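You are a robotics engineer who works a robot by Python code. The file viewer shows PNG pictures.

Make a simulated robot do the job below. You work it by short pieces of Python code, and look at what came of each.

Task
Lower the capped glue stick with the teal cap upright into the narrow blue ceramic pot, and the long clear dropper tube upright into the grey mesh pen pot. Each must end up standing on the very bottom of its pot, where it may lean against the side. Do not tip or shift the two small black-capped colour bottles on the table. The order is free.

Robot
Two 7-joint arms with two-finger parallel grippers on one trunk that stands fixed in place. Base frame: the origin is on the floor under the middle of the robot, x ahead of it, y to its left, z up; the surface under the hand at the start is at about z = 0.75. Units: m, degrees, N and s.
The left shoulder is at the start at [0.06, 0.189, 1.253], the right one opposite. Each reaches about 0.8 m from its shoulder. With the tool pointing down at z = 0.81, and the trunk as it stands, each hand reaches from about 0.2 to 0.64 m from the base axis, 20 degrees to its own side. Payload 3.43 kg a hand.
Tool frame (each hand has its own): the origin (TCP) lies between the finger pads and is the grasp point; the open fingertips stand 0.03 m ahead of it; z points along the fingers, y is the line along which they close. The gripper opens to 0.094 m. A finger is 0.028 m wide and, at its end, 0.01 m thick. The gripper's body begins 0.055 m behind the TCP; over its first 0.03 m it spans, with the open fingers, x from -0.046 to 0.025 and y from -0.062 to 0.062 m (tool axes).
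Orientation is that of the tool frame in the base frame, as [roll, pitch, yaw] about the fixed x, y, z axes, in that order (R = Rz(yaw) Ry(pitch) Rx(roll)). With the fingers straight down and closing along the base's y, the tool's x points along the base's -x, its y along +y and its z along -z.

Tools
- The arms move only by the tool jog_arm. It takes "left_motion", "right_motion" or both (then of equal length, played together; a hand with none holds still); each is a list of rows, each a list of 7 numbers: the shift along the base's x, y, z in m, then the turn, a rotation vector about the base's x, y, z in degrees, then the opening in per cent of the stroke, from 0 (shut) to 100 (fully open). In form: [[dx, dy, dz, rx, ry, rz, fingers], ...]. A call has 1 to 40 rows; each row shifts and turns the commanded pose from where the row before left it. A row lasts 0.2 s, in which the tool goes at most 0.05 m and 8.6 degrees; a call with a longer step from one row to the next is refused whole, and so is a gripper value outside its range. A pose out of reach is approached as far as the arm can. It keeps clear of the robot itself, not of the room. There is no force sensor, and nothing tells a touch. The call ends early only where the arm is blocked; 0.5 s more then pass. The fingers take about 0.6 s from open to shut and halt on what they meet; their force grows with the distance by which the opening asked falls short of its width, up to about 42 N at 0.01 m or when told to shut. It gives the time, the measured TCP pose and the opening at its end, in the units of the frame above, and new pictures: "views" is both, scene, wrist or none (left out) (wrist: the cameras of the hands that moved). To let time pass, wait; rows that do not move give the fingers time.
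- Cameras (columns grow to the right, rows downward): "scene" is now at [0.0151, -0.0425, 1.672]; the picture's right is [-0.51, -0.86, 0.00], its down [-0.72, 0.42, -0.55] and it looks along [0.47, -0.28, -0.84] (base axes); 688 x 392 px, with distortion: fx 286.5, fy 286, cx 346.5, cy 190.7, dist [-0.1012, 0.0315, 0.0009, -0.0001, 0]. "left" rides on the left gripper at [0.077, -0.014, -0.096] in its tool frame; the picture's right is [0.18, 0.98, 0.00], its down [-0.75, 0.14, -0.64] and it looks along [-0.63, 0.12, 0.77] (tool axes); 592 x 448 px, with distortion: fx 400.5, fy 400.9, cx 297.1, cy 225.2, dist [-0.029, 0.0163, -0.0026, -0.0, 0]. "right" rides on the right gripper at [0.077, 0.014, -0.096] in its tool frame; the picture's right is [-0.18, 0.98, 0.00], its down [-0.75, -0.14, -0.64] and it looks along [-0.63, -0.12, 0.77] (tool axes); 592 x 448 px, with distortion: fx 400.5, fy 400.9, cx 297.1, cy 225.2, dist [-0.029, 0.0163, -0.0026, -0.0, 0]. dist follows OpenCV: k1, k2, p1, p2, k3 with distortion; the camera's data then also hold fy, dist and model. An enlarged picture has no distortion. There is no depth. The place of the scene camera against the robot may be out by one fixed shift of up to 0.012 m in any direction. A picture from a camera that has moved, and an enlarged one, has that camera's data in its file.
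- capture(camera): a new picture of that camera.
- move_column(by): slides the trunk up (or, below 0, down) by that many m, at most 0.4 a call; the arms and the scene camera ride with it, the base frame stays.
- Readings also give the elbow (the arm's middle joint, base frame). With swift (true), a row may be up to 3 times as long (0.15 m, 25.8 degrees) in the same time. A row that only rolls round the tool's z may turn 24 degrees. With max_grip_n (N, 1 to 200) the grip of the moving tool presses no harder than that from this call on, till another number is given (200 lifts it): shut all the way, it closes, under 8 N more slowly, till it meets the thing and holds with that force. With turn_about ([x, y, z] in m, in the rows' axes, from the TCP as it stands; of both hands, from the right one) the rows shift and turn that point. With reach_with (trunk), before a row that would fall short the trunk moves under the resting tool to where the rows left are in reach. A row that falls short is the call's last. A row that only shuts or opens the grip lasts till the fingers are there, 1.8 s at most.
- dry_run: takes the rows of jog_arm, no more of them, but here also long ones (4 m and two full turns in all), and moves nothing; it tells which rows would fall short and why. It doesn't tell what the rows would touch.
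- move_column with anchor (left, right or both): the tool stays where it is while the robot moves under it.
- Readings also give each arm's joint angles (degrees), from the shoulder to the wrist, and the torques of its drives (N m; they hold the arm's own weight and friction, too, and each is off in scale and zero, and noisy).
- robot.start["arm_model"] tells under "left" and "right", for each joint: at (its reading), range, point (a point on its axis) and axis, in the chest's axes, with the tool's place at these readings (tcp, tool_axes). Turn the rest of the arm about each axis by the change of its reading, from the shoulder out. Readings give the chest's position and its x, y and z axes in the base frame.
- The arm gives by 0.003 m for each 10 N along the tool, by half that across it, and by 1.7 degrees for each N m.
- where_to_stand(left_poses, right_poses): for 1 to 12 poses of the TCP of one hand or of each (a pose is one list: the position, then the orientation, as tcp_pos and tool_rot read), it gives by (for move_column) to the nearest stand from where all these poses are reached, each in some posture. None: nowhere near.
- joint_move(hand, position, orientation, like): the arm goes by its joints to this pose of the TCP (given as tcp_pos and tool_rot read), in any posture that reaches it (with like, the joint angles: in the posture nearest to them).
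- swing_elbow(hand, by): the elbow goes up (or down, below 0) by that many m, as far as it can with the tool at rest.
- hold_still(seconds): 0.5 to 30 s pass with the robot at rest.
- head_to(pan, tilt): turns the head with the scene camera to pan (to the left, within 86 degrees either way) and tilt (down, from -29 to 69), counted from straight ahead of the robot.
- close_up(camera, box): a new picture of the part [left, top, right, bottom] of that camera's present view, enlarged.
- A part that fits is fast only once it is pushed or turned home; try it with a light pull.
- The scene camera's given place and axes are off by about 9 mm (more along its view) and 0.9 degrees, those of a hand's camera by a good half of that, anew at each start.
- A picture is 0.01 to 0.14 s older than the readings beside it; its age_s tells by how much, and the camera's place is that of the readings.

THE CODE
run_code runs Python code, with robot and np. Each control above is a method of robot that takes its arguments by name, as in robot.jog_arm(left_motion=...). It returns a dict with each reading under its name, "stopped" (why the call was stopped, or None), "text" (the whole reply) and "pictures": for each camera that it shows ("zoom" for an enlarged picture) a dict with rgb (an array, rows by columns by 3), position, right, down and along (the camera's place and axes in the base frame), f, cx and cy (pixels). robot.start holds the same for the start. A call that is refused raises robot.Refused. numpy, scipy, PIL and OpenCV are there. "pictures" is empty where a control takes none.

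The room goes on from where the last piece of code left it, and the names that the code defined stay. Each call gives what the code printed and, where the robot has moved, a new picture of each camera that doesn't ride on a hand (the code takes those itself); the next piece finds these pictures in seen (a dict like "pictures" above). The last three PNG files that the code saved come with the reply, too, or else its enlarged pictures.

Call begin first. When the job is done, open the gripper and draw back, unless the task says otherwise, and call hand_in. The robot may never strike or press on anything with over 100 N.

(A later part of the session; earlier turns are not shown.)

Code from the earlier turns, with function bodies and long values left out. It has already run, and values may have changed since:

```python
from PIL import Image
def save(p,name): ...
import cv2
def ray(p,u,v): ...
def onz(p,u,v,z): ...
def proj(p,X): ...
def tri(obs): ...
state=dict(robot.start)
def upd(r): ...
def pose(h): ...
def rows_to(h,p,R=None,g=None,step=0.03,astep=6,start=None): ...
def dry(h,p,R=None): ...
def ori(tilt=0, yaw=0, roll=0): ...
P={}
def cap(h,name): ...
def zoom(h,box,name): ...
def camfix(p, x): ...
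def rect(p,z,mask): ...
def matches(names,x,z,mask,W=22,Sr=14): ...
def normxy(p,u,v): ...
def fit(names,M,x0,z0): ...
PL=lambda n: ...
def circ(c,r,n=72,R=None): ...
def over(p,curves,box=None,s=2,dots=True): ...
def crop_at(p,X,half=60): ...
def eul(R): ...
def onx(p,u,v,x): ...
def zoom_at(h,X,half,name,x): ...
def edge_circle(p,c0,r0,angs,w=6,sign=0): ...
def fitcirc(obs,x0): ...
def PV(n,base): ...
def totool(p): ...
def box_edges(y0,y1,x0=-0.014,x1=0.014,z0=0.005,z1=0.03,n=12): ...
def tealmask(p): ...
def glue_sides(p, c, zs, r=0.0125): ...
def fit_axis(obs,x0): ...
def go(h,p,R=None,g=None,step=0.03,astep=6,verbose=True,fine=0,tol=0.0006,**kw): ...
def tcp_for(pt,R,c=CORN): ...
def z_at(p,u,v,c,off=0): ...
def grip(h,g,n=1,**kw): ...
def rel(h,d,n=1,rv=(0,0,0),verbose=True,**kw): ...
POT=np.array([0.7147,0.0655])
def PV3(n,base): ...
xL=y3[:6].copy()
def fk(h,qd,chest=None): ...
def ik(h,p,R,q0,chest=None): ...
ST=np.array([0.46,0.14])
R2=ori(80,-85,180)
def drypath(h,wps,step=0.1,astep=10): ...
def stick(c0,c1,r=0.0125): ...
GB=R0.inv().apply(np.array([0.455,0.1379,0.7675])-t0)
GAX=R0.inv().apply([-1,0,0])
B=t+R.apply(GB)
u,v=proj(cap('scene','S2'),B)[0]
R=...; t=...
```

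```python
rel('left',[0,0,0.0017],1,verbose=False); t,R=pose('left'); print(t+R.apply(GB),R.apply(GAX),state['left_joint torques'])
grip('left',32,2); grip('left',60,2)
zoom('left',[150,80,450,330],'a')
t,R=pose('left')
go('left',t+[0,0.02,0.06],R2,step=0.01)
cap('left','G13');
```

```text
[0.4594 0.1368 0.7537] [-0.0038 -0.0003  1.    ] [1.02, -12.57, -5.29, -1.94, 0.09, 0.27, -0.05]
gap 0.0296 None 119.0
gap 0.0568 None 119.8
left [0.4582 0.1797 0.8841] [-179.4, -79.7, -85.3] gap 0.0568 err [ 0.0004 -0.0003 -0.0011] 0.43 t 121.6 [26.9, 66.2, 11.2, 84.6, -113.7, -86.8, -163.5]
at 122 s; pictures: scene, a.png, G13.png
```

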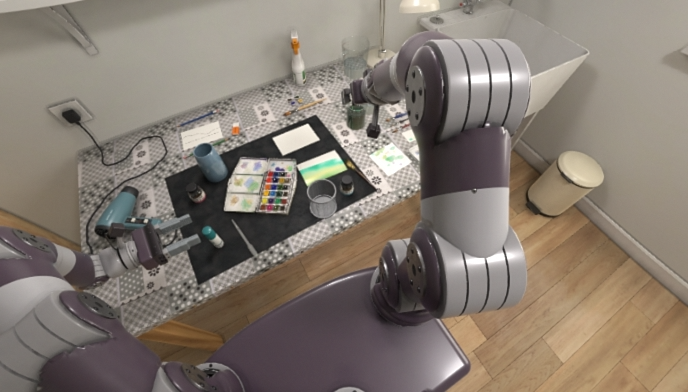

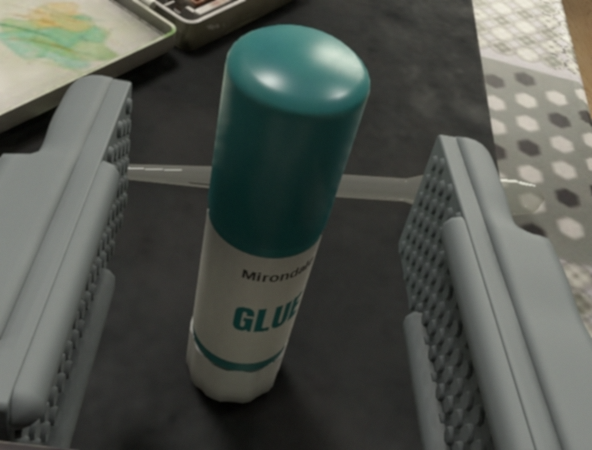

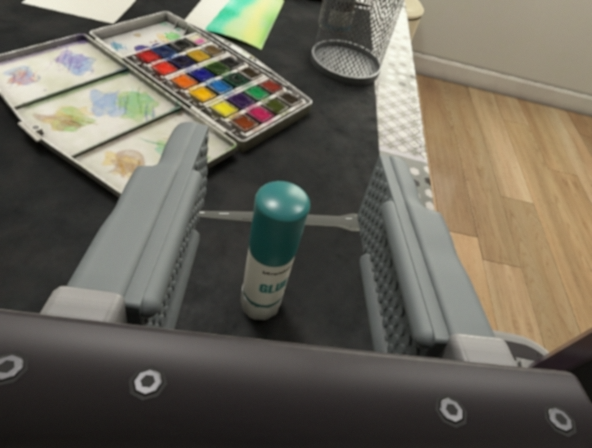

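```python
G=np.array([0.4595,0.137])
o3=[(PL('G13'),glue_sides(PL('G13'),G,np.linspace(0.822,0.843,12)))]
go('left',[0.46,0.17,0.96],R2,step=0.02)
go('left',[0.46,0.15,0.96],ori(60,-25,100),step=0.02)
Rg=ori(45,-7.4)
go('left',[0.45,0.138,0.96],Rg,step=0.02)
go('left',tcp_for([*G,0.872],Rg),Rg,step=0.015)
zoom('left',[170,0,420,189],'G14z'); q=PL('G14z')
o3.append((q,glue_sides(q,G,np.linspace(0.832,0.844,12))))
a,e=fit_axis(o3,[*G,0.0125]); print(a,e); G=a[:2]
Image.fromarray(over(q,[circ([*G,0.847],0.0125,24)],None,2)).save('m.png')
```

```text
left [0.4598 0.1707 0.9633] [178.7, -80.0, -84.0] gap 0.0568 err [-0.0002  0.0007  0.0033] 0.36 t 122.8 [25.5, 53.6, 10.9, 92.8, -112.9, -88.5, -158.7]
left [0.4586 0.1493 0.9588] [120.2, -9.0, 60.0] gap 0.0568 err [-0.0014 -0.0007 -0.0012] 0.39 t 127.3 [8.4, 27.4, 17.5, 136.2, -32.6, -61.2, -101.2]
left [0.4494 0.1378 0.9608] [-179.4, 45.1, 173.0] gap 0.0568 err [-0.0006 -0.0002  0.0008] 0.44 t 131.4 [-7.1, 18.8, 12.5, 138.1, -1.1, -34.7, 0.9]
left [0.4492 0.1392 0.9017] [179.9, 45.2, 172.4] gap 0.0568 err [ 0.0006  0.0008 -0.0004] 0.25 t 132.7 [-7.0, 27.3, 19.9, 133.3, -0.5, -45.8, -0.1]
[0.4602 0.1349 0.0122] 0.00011150793282089112
at 133 s; pictures: scene, G14z.png, m.png
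```

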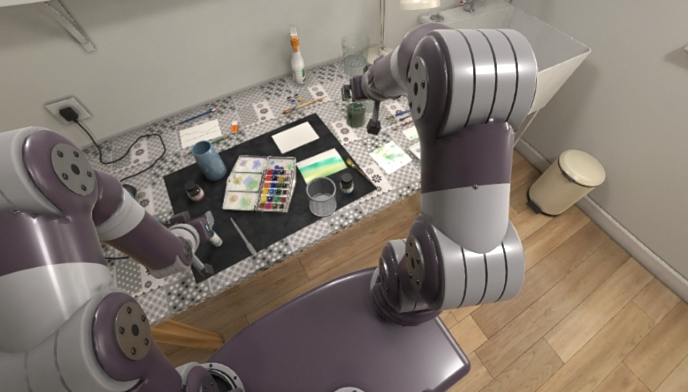

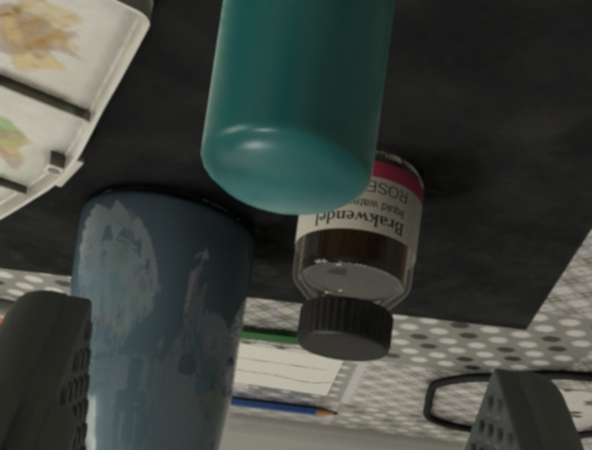

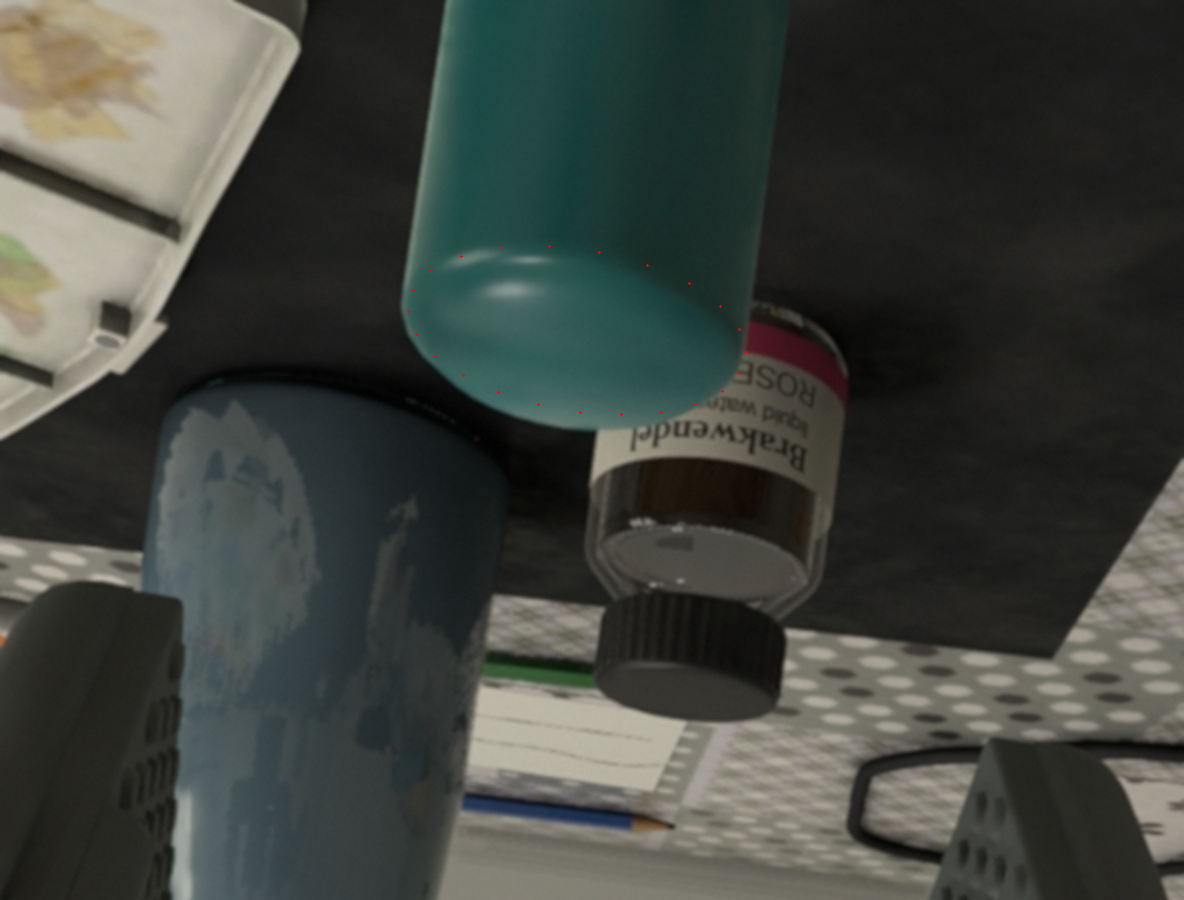

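```python
CORN=np.array([0.012,0,0.0295])
G=np.array([0.4602,0.1353])
go('left',tcp_for([*G,0.830],Rg,CORN),Rg,step=0.008)
t,R=pose('left'); e=np.array([*G,0.830])-(t+R.apply(CORN)); print('corner err',e)
if np.linalg.norm(e)>0.0009: rel('left',e*0.7)
zoom('left',[170,40,420,229],'G15z');
t,R=pose('left'); print('corner',t+R.apply(CORN))
```

```text
left [0.4493 0.1375 0.8591] [179.8, 45.0, 172.5] gap 0.0568 err [ 0.0014  0.0006 -0.0002] 0.15 t 134.3 [-7.7, 34.7, 23.7, 128.4, 0.5, -51.8, -0.2]
corner err [-0.0014 -0.0007  0.0002]
left [0.448, 0.1373, 0.8598] [179.8, 45.0, 172.5] gap 0.0568 [-7.8, 34.6, 23.8, 128.6, 0.6, -52.0, -0.1]
corner [0.4603 0.1358 0.8305]
at 135 s; pictures: scene, G15z.png
```

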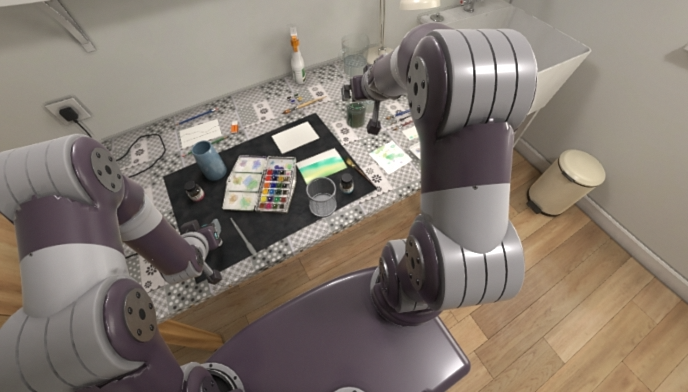

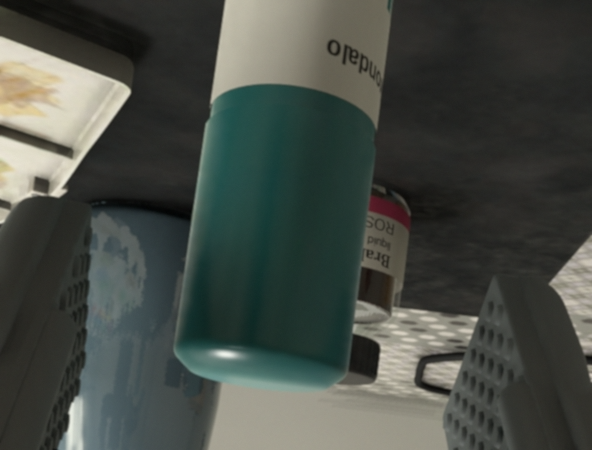

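```python
q=PL('G15z'); print('corners',z_at(q,92,205,G),z_at(q,496,276,G),'cap',z_at(q,192,225,G),z_at(q,361,255,G))
rel('left',[-0.0002,-0.0018,0])
zoom('left',[170,40,420,229],'G15z'); q=PL('G15z'); print(fit_axis([(q,glue_sides(q,G,np.linspace(0.825,0.844,12)))]+o3[:1],[*G,0.0125]), pose('left')[0]+pose('left')[1].apply(CORN))
grip('left',35,max_grip_n=15); grip('left',0,2,max_grip_n=15)
tcp_grasp=pose('left')
zoom('left',[170,20,420,209],'a')
rel('left',[0,0,0.004],1)
zoom('left',[170,20,420,209],'b')
upd(robot.hold_still(seconds=10)); print(state['left_finger_gap'])
zoom('left',[170,20,420,209],'c')
Image.fromarray(np.hstack([P[n]['rgb'] for n in 'abc'])).save('m.png')
```

```text
corners [0.4529 0.1082 0.8307] [0.455 0.165 0.833] cap [0.458  0.1215 0.8302] [0.4599 0.1461 0.8309]
left [0.4467, 0.1349, 0.8589] [179.6, 44.8, 172.5] gap 0.0568 [-8.3, 34.6, 23.8, 128.6, 1.1, -51.9, -0.1]
(array([0.4602, 0.1348, 0.0121]), np.float64(0.00019490403785019962)) [0.4589 0.1335 0.8295]
gap 0.0326 None 137.3
gap 0.0239 None 138.8
left [0.4474, 0.1356, 0.8621] [179.8, 44.8, 172.6] gap 0.0239 [-8.3, 33.8, 23.6, 129.0, 1.0, -51.2, 0.1]
0.0239
at 149 s; pictures: scene, b.png, c.png, m.png
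```

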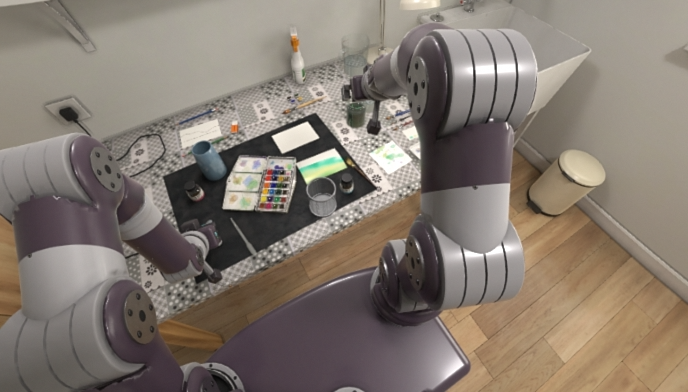

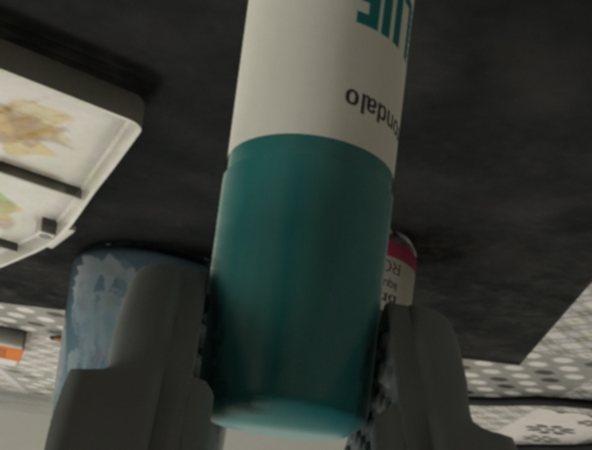

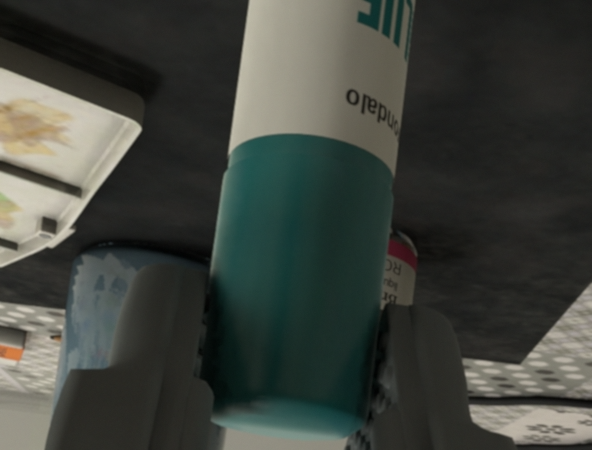

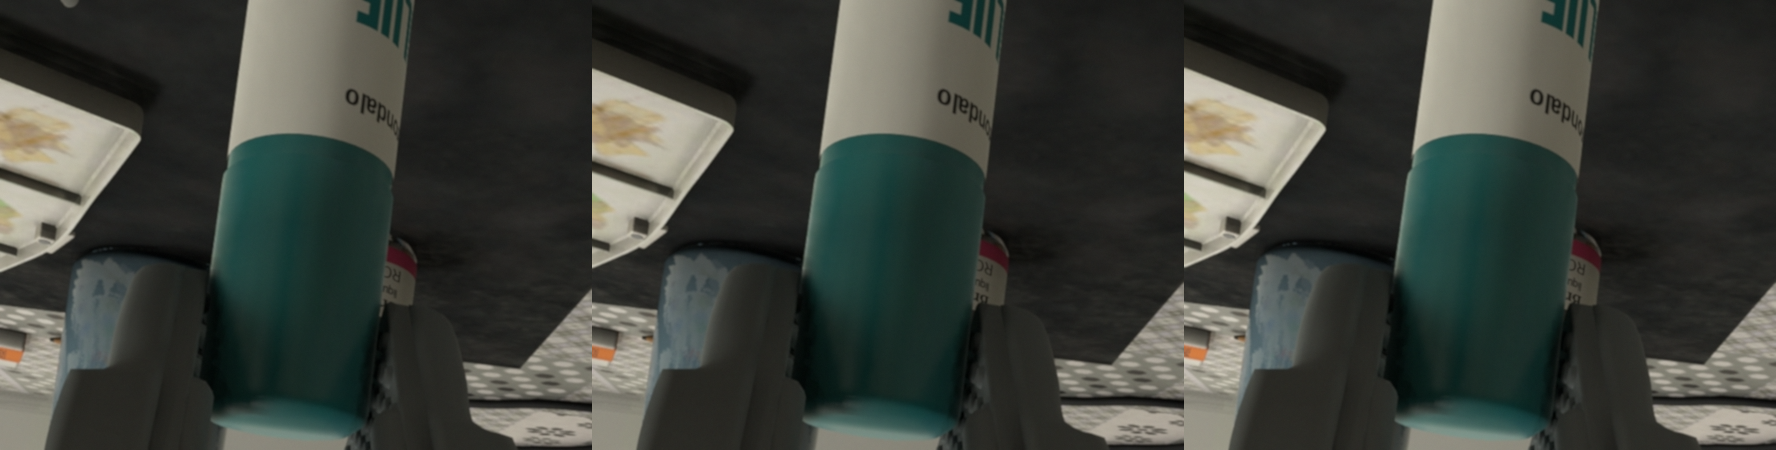

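```python
def shift_vs(a,b,box):
    A=cv2.cvtColor(P[a]['rgb'],cv2.COLOR_RGB2GRAY); B_=cv2.cvtColor(P[b]['rgb'],cv2.COLOR_RGB2GRAY)
    l,t,r,bt=box; T=A[t:bt,l:r]; S=15; I=cv2.copyMakeBorder(B_,S,S,S,S,cv2.BORDER_REPLICATE)[t:bt+2*S,l:r+2*S]
    s=cv2.matchTemplate(I,T,cv2.TM_CCOEFF_NORMED); _,mx,_,(j,k)=cv2.minMaxLoc(s)
    if 0<j<2*S and 0<k<2*S:
        j,k=j+0.5*(s[k,j-1]-s[k,j+1])/(s[k,j-1]-2*s[k,j]+s[k,j+1]),k+0.5*(s[k-1,j]-s[k+1,j])/(s[k-1,j]-2*s[k,j]+s[k+1,j])
    return round(float(j-S),2),round(float(k-S),2),round(mx,3)
P['ref']=P['c']
rel('left',[0,0,0.003],1)
rows=[]
for k in range(3):
    for d in([0.012,0,0],[0,0.012,0],[0,0,0.008]):
        d=np.array(d); rows+=[[*d,0,0,0,0],[*(-d),0,0,0,0]]
rows=[[float(x) for x in r] for r in rows]
upd(robot.jog_arm(left_motion=rows+rows)); print(state['left_finger_gap'],pose('left')[0])
zoom('left',[170,20,420,209],'c'); print(shift_vs('ref','c',[320,15,392,170]))
```

```text
left [0.4453, 0.1346, 0.8659] [179.8, 44.9, 172.6] gap 0.0239 [-8.5, 33.2, 23.5, 129.4, 1.2, -50.9, 0.1]
0.0236 [0.4471 0.1347 0.8659]
(0.42, 0.03, 0.995)
at 158 s; pictures: scene, c.png
```

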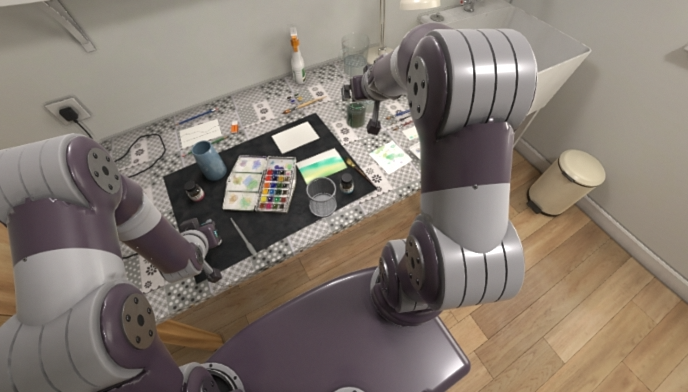

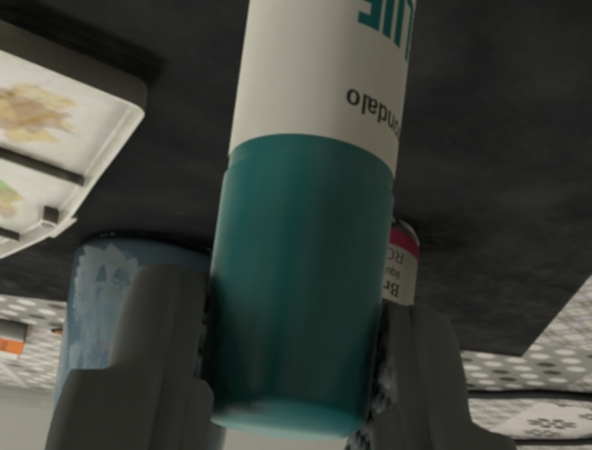

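```python
t0,R0=tcp_grasp
GC=R0.inv().apply(np.array([0.4600,0.1345,0.830])-t0); GC[1]=0; GAX=R0.inv().apply([0,0,1]); print(GC,GAX,state['chest position'],pose('right')[0])
def chk():
    zoom('left',[170,20,420,209],'c'); s=shift_vs('ref','c',[320,15,392,170]); print('hold',s,state['left_finger_gap'])
    assert state['left_finger_gap']>0.022 and abs(s[1])<4 and abs(s[0])<4
for z in(0.89,0.93):
    go('left',[0.45,0.135,z],Rg,step=0.007); chk()
Rp=ori(45,-10.7)
for cz in(1.10,1.03,0.98):
    for zc_ in(0.97,0.873):
        for j3 in(0,40):
            q,e=ik('left',tcp_for([*POT,zc_],Rp,GC),Rp,[-10,40,j3,70,0,0,0],[0.0016,0,cz]); print(cz,zc_,q.round(0),round(e,1))
```

```text
[0.011  0.     0.0301] [-0.7059 -0.0012 -0.7083] [0.001, -0.0004, 1.0931] [ 0.4804 -0.3602  1.0734]
left [0.449  0.1336 0.8899] [179.8, 44.8, 172.6] gap 0.0236 err [-0.001  -0.0014 -0.0001] 0.28 t 158.8 [-8.2, 27.3, 23.5, 130.3, 1.0, -45.8, -0.1]
hold (0.51, 0.21, 0.994) 0.0236
left [0.4509 0.1355 0.93  ] [-179.9, 45.1, 172.8] gap 0.0236 err [0.0009 0.0005 0.    ] 0.18 t 160.4 [-7.9, 21.8, 19.2, 133.7, 0.6, -39.9, 0.1]
hold (0.6, 0.23, 0.994) 0.0236
1.1 0.97 [-11.  49.   4.  72.   0.  10.  -0.] 0.0
1.1 0.97 [-11.  40.  26.  57.   0.  13.  -0.] 0.0
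1.1 0.873 [-11.  59.   7.  70.  -3.  -1.   3.] 0.0
1.1 0.873 [-11.  50.  29.  54.   1.   3.  -1.] 0.0
1.03 0.97 [-11.  45.   1.  70.   0.  19.  -0.] 0.0
1.03 0.97 [-11.  36.  21.  55.   0.  22.  -0.] 0.0
1.03 0.873 [-11.  51.   6.  72.   0.   6.  -0.] 0.0
1.03 0.873 [-11.  42.  27.  56.   0.  10.  -0.] 0.0
0.98 0.97 [-11.  44.  -2.  66.   0.  27.  -0.] 0.0
0.98 0.97 [-11.  35.  18.  52.   0.  30.  -0.] 0.0
0.98 0.873 [-11.  47.   3.  72.   0.  13.  -0.] 0.0
0.98 0.873 [-11.  38.  24.  57.   0.  16.  -0.] 0.0
at 160 s; pictures: scene, c.png
```

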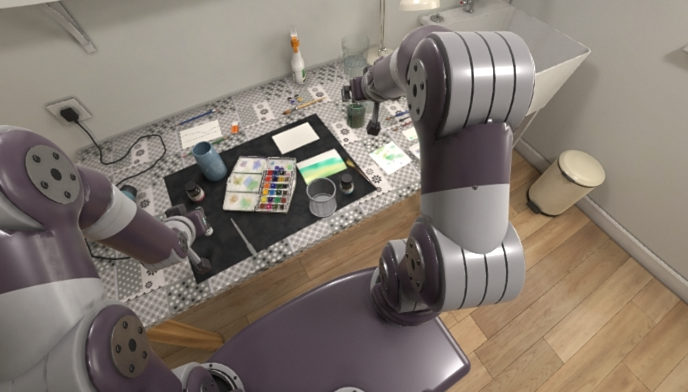

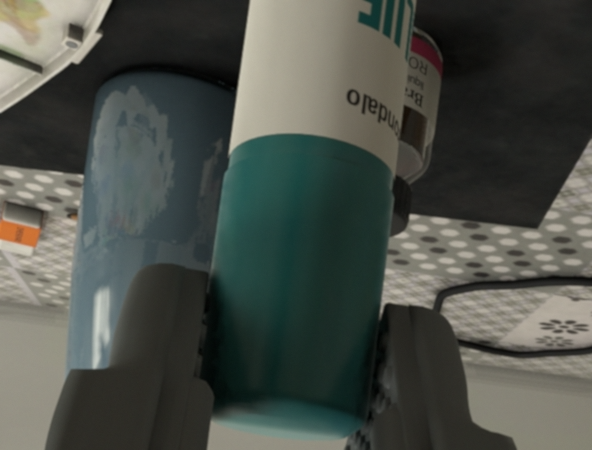

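```python
u_=np.array([np.cos(np.radians(-10.67)),np.sin(np.radians(-10.67))]); SH=np.array([0.059,0.189])
Rp=ori(45,-10.67)
go('left',[*(SH+0.45*u_),0.96],Rp,step=0.007,astep=1); chk()
r=upd(robot.move_column(by=-0.09,anchor='left')); print(state['chest position'],pose('left')[0],pose('right')[0],state['left_joint angles']); chk()
print(dry('left',tcp_for([*POT,0.975],Rp,GC),Rp))
go('left',[*(SH+0.53*u_),1.004],Rp,step=0.007); chk()
cap('left','G16');
```

```text
left [0.5004 0.1065 0.9604] [-179.8, 44.8, 169.2] gap 0.0236 err [-0.0008  0.0008  0.0004] 0.37 t 162.9 [-10.5, 22.7, 13.1, 125.3, -0.7, -25.9, 0.4]
hold (0.72, 0.23, 0.995) 0.0236
[0.0015, -0.0001, 1.0083] [0.5012 0.1058 0.9601] [ 0.4796 -0.3604  0.9831] [-10.5, 11.2, 7.7, 124.6, -2.4, -8.3, 2.2]
hold (0.91, 0.25, 0.995) 0.0236
every row is in reach
left [0.5798 0.0906 1.0047] [-179.9, 45.0, 169.4] gap 0.0236 err [-0.     -0.0003  0.0007] 0.07 t 168.3 [-10.6, 23.2, -3.1, 108.7, 1.2, 6.1, -1.2]
hold (1.07, 0.22, 0.994) 0.0236
at 168 s; pictures: scene, c.png, G16.png
```

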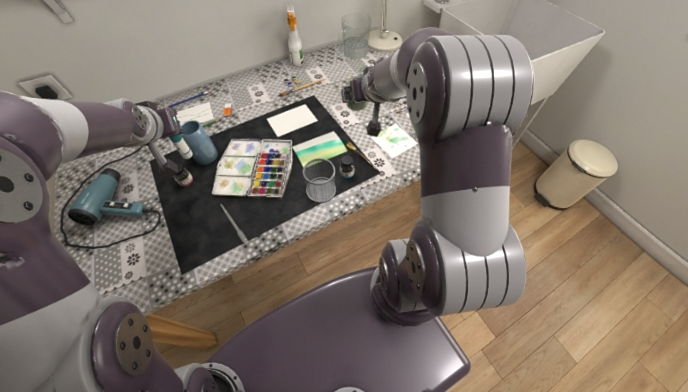

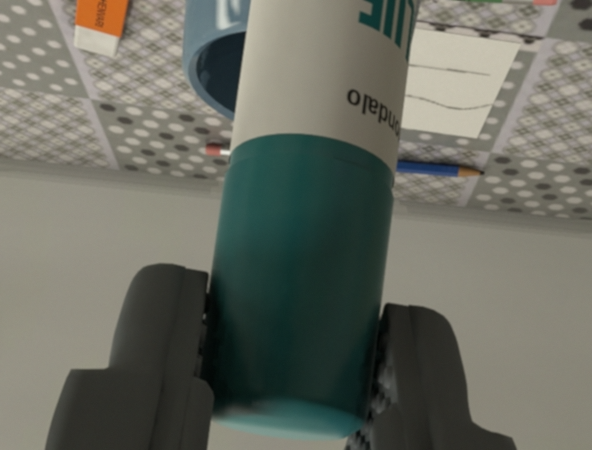

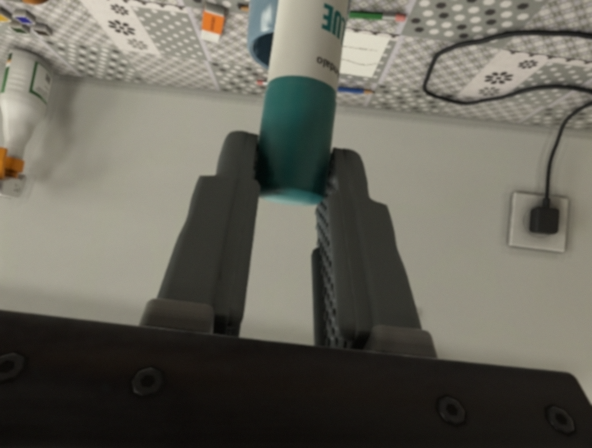

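```python
go('left',tcp_for([*POT,0.970],Rp,GC),Rp,step=0.008); chk()
t,R=pose('left'); print('axis pt',t+R.apply(GC),R.apply(GAX))
s=cap('scene','S2'); u,v=proj(s,[*POT,0.9])[0]; zoom('scene',[u-55,v-32,u+55,v+32],'b');
```

```text
left [0.7003 0.0682 0.9969] [179.7, 45.3, 169.1] gap 0.0236 err [-0.0011  0.0002 -0.0022] 0.37 t 171.8 [-10.7, 47.0, -8.3, 75.1, -0.4, 20.8, 0.2]
hold (1.24, 0.18, 0.985) 0.0236
axis pt [0.7138 0.0658 0.9679] [-0.0078 -0.0035  1.    ]
at 172 s; pictures: scene, c.png, S2.png, b.png
```

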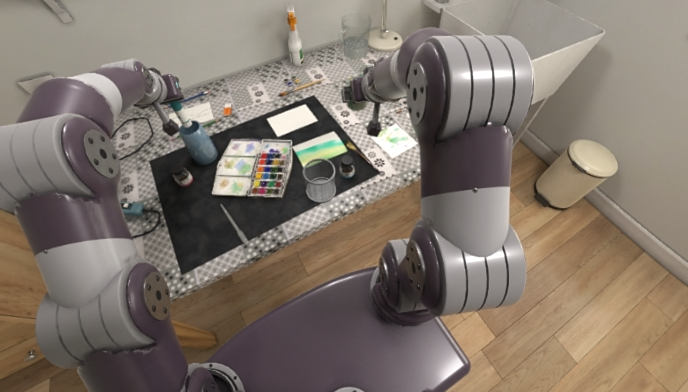

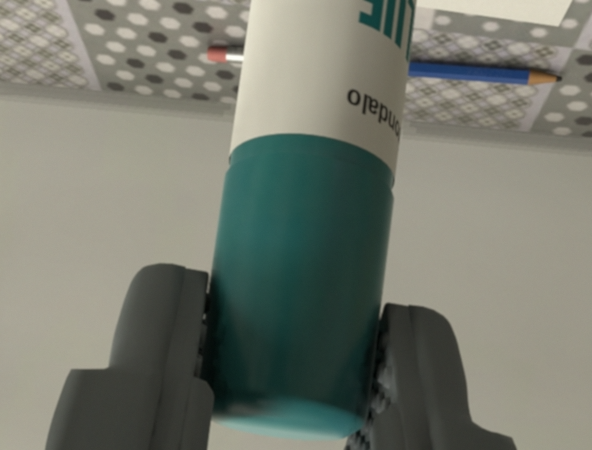

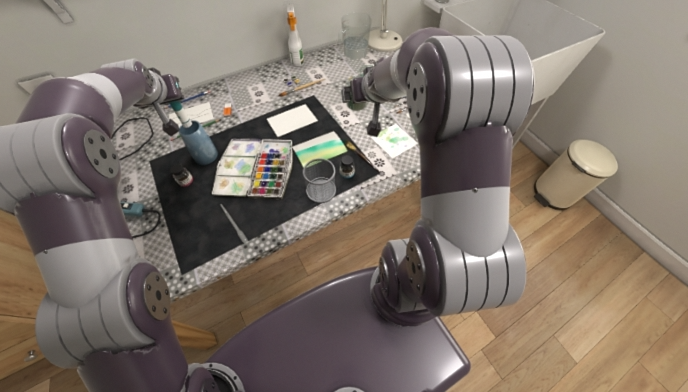

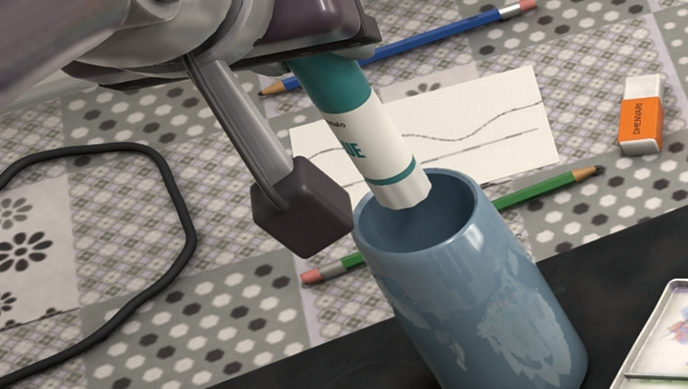

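```python
rel('left',[0.0008,-0.0002,-0.03],5); chk()
zoom('scene',[u-55,v-32,u+55,v+32],'b')
rel('left',[0,0,-0.043],7)
t,R=pose('left'); print('axis pt',t+R.apply(GC),R.apply(GAX),state['left_joint torques'])
zoom('scene',[u-55,v-32,u+55,v+32],'b')
zoom('left',[160,0,440,212],'I1')
Image.fromarray(over(PL('I1'),[circ([*POT,0.879],0.0267,48),circ([*POT,0.879],0.0302,48)],None,2)).save('m.png')
```

```text
left [0.703, 0.068, 0.9661] [179.8, 45.4, 169.1] gap 0.0236 [-10.7, 48.4, -6.3, 76.3, -0.5, 16.2, 0.3]
hold (1.3, 0.19, 0.986) 0.0236
left [0.7015, 0.0673, 0.9238] [179.8, 45.4, 169.1] gap 0.0236 [-10.7, 50.6, -3.8, 77.4, -0.9, 10.2, 0.7]
axis pt [0.715  0.0648 0.8948] [-0.0093 -0.002   1.    ] [0.31, -15.84, -10.85, -6.7, -0.04, -1.04, -0.02]
at 175 s; pictures: scene, b.png, I1.png, m.png
```

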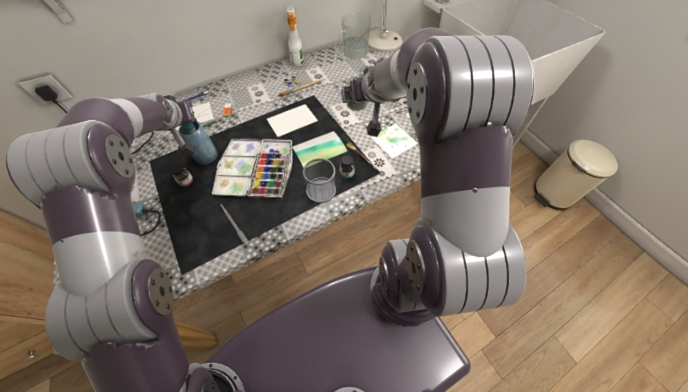

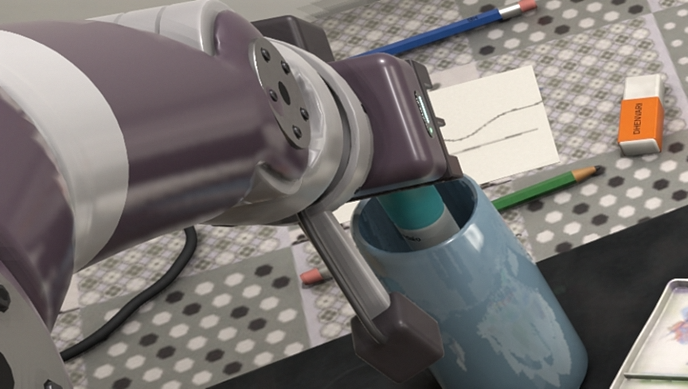

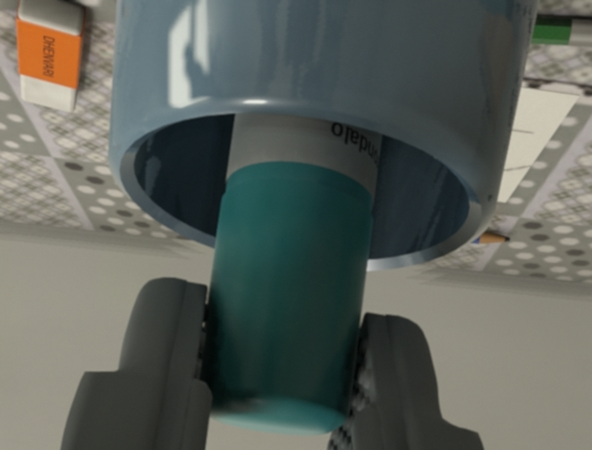

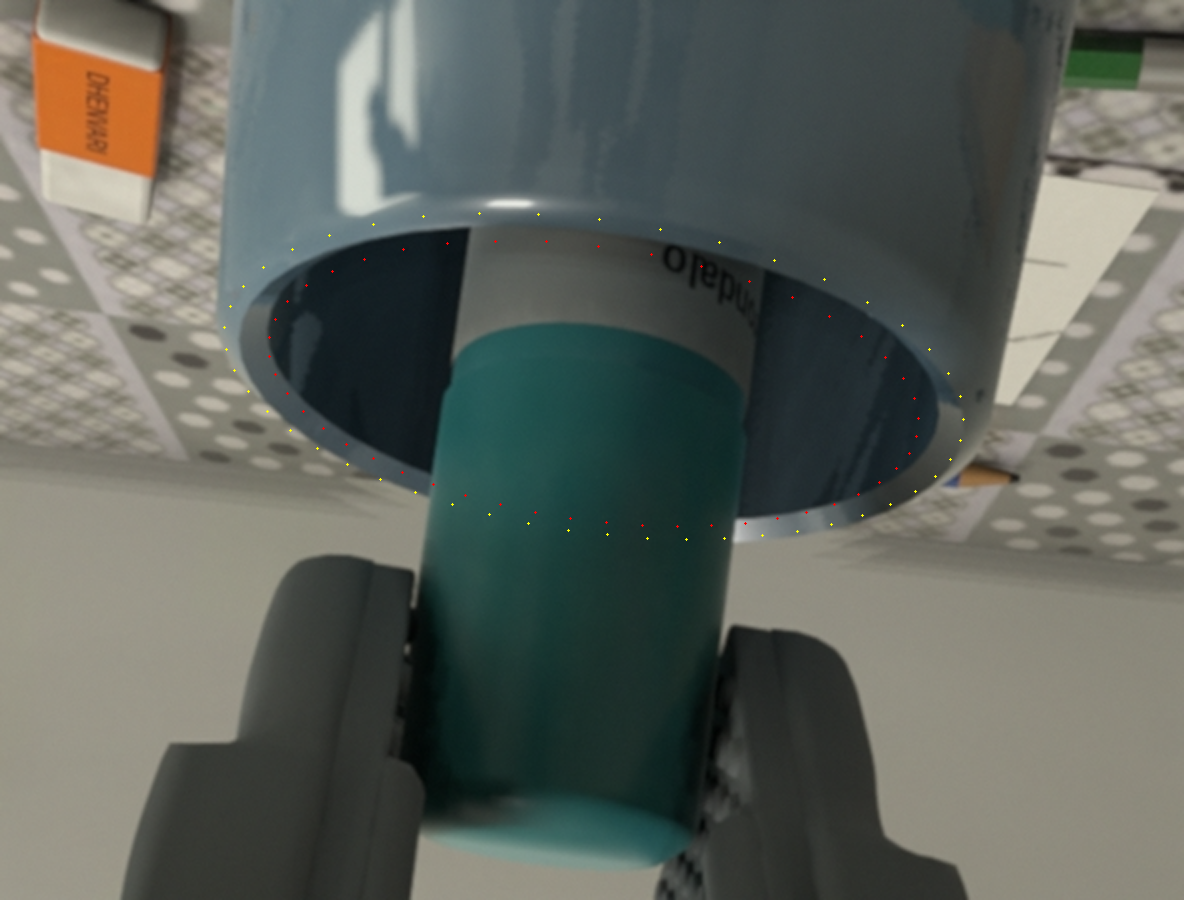

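```python
rel('left',[0,0.0006,-0.014],4,rv=(0,0.3,0))
t,R=pose('left'); print('axis pt',t+R.apply(GC),R.apply(GAX),state['left_joint torques'])
zoom('left',[160,20,440,232],'a')
rel('left',[0,0,-0.008],4)
t,R=pose('left'); print('axis pt',t+R.apply(GC),R.apply(GAX),state['left_joint torques'])
zoom('left',[160,20,440,232],'I2')
Image.fromarray(over(PL('I2'),[circ([*POT,0.879],0.027,48),circ([*POT,0.879],0.0302,48)],None,2)).save('m.png')
```

```text
left [0.7014, 0.069, 0.9097] [-179.9, 44.7, 169.4] gap 0.0236 [-10.5, 51.8, -3.3, 76.9, 0.9, 9.7, -0.9]
axis pt [0.7146 0.0665 0.8806] [ 0.0034 -0.0006  1.    ] [0.9, -15.8, -10.74, -7.11, 0.17, -1.06, -0.07]
left [0.7013, 0.0672, 0.902] [-179.9, 44.7, 169.3] gap 0.0236 [-10.6, 52.4, -2.9, 76.9, 0.8, 8.7, -0.9]
axis pt [0.7145 0.0647 0.8729] [ 0.0034 -0.0006  1.    ] [0.55, -16.02, -10.98, -7.06, 0.01, -0.91, 0.03]
at 178 s; pictures: scene, a.png, I2.png, m.png
```

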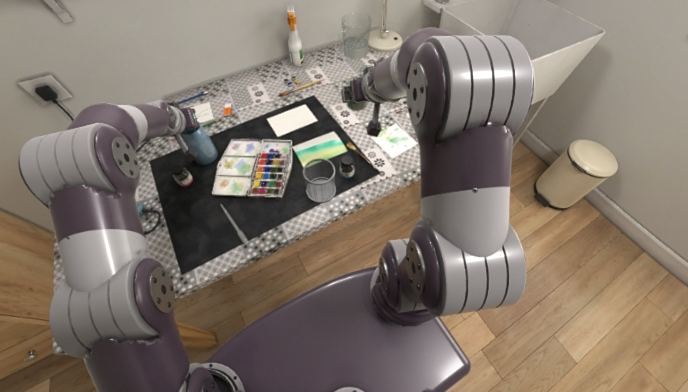

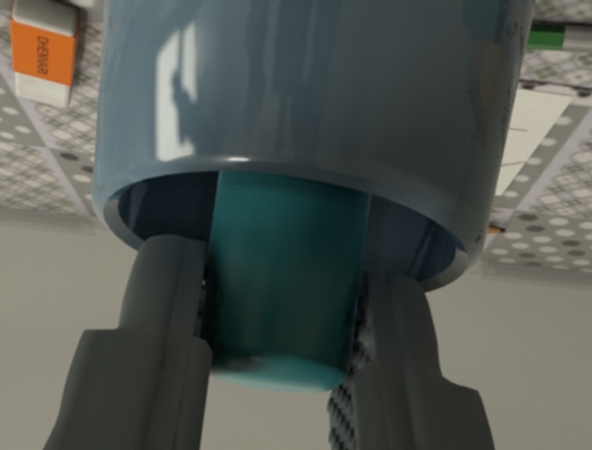

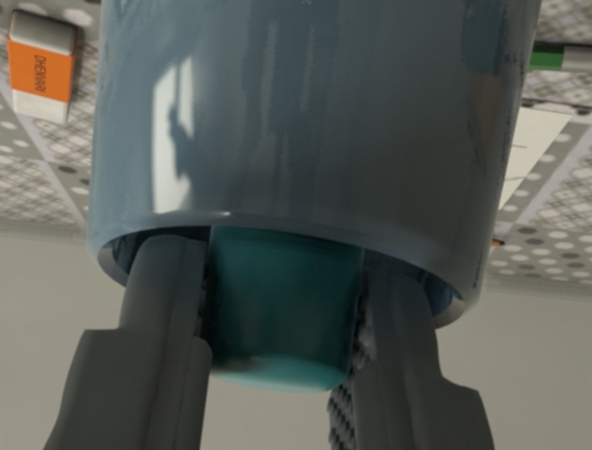

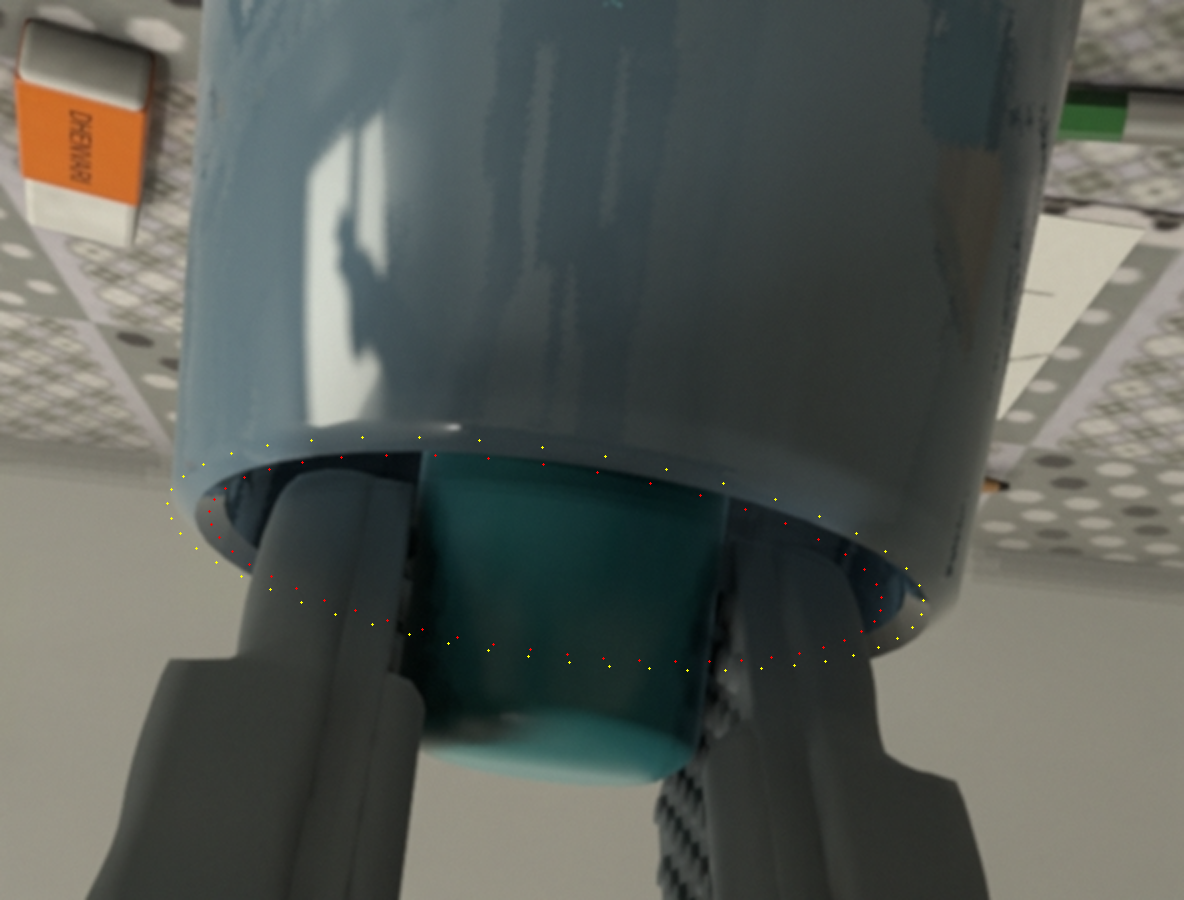

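```python
rel('left',[0,0,-0.003],2)
t,R=pose('left'); print('axis pt',t+R.apply(GC),R.apply(GAX),state['left_joint torques'])
zoom('left',[160,20,440,232],'a')
grip('left',0,2,max_grip_n=4)
grip('left',29.5,3)
upd(robot.hold_still(seconds=1))
zoom('left',[160,20,440,232],'b'); print(state['left_joint torques'],state['left_finger_gap'])
```

```text
left [0.7021, 0.0681, 0.8991] [-179.9, 44.7, 169.4] gap 0.0236 [-10.6, 52.7, -2.8, 76.8, 0.9, 8.5, -0.9]
axis pt [0.7153 0.0656 0.87  ] [ 0.0034 -0.0006  1.    ] [0.95, -15.84, -11.13, -6.59, 0.09, -0.93, -0.09]
gap 0.0242 None 179.4
gap 0.0276 None 180.4
[0.56, -15.9, -10.53, -6.15, 0.06, -0.96, 0.02] 0.0276
at 181 s; pictures: scene, a.png, b.png
```

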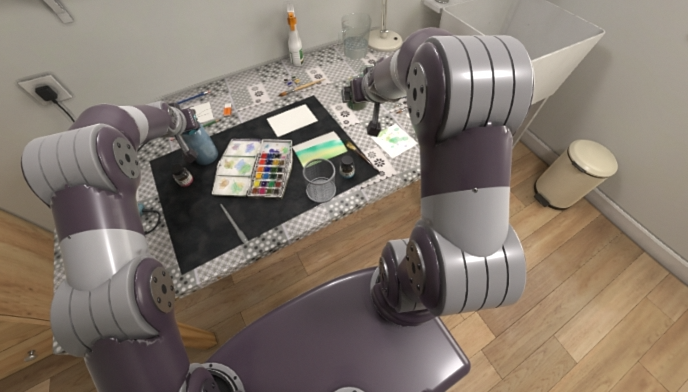

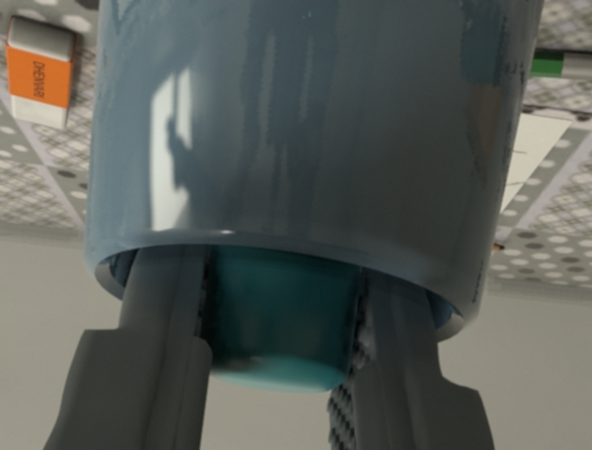

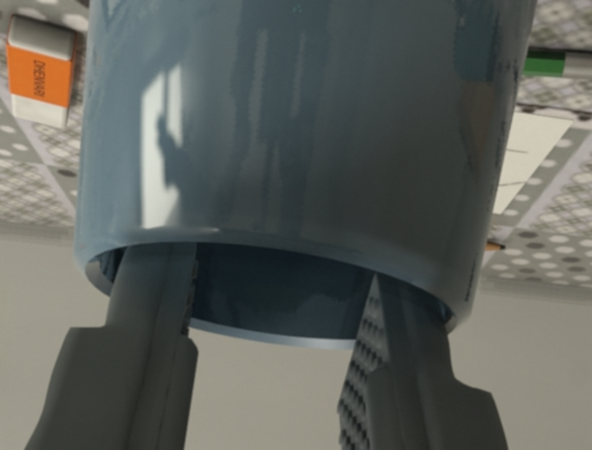

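```python
grip('left',20,2,max_grip_n=10)
zoom('left',[160,20,440,232],'a')
rel('left',[0,0,0.03],5)
zoom('left',[160,0,440,212],'b')
rel('left',[-0.03,0.006,0.07],5)
s=cap('scene','S2'); zoom('scene',[u-55,v-22,u+55,v+62],'c');
```

```text
gap 0.0185 None 182.2
left [0.7041, 0.0681, 0.9296] [-179.9, 44.7, 169.4] gap 0.0185 [-10.5, 50.7, -4.0, 75.9, 0.8, 12.6, -0.8]
left [0.6709, 0.0744, 0.9999] [-179.9, 44.8, 169.3] gap 0.0185 [-10.5, 39.6, -4.8, 83.0, 0.4, 17.2, -0.5]
at 185 s; pictures: scene, b.png, S2.png, c.png
```

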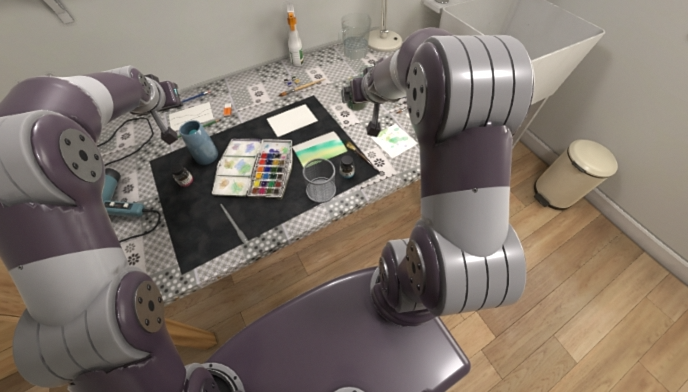

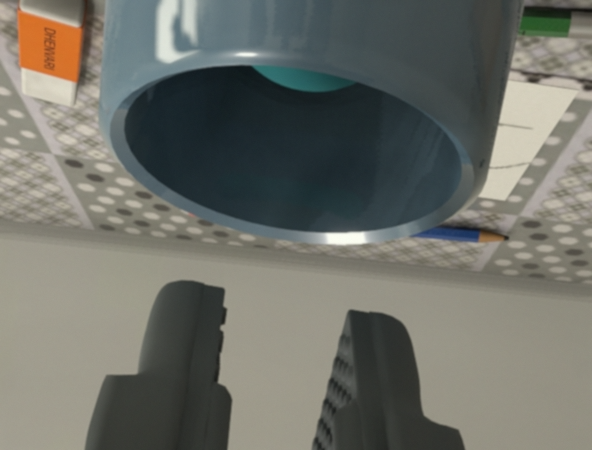

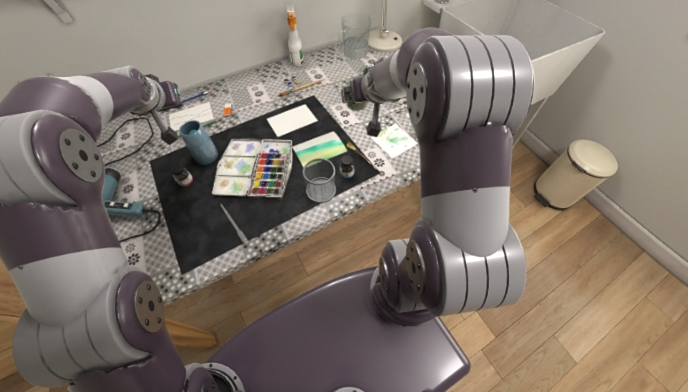

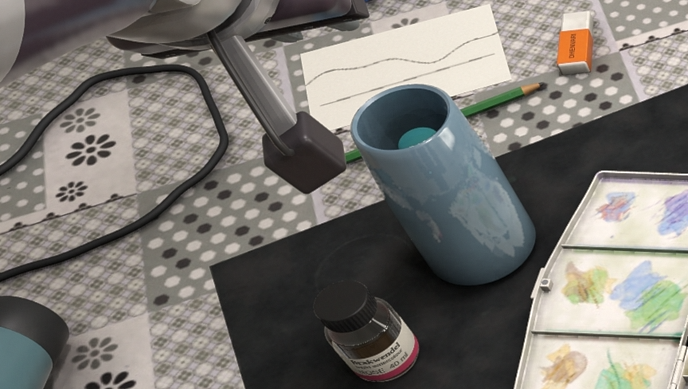

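```python
go('left',[0.66,0.076,1.04],ori(45,-10.67),g=100,step=0.02,max_grip_n=200)
drypath('left',[([0.66,0.076,1.04],ori(42,-10.67,-160)),([0.712,0.067,1.0],ori(42,-10.67,-160))])
go('left',[0.66,0.076,1.04],ori(42,-10.67,-160),astep=8)
go('left',[0.712,0.067,1.0],ori(42,-10.67,-160),step=0.02)
zoom_at('left',[*POT,0.88],90,'B4',xL)
go('left',[0.69,0.085,0.99],ori(42,-10.67,-160),step=0.02)
zoom_at('left',[*POT,0.88],90,'B5',xL)
Image.fromarray(np.hstack([P[n]['rgb'][:445] for n in('B4','B5')])).save('m.png')
```

```text
left [0.6632 0.0749 1.0397] [-179.9, 45.2, 169.3] gap 0.094 err [ 0.0032 -0.0011 -0.0003] 0.23 t 186.3 [-10.6, 36.0, -6.3, 82.9, 0.4, 22.1, -0.3]
[17, 18] every row is in reach
left [0.658  0.0773 1.0384] [-162.9, -38.7, -36.9] gap 0.094 err [-0.002   0.0013 -0.0016] 0.30 t 191.2 [-10.4, 35.4, -4.3, 79.5, 0.6, 27.5, 159.0]
left [0.711  0.0675 1.0012] [-162.8, -38.9, -37.0] gap 0.094 err [-0.001   0.0005  0.0012] 0.20 t 192.5 [-10.4, 49.3, -5.7, 64.1, 0.8, 30.3, 158.9]
left [0.6923 0.0845 0.9898] [-163.4, -39.0, -36.3] gap 0.094 err [ 0.0023 -0.0005 -0.0002] 0.43 t 193.5 [-8.8, 43.6, -2.8, 73.0, 3.6, 24.2, 155.8]
at 193 s; pictures: scene, B5f.png, B5.png, m.png
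```

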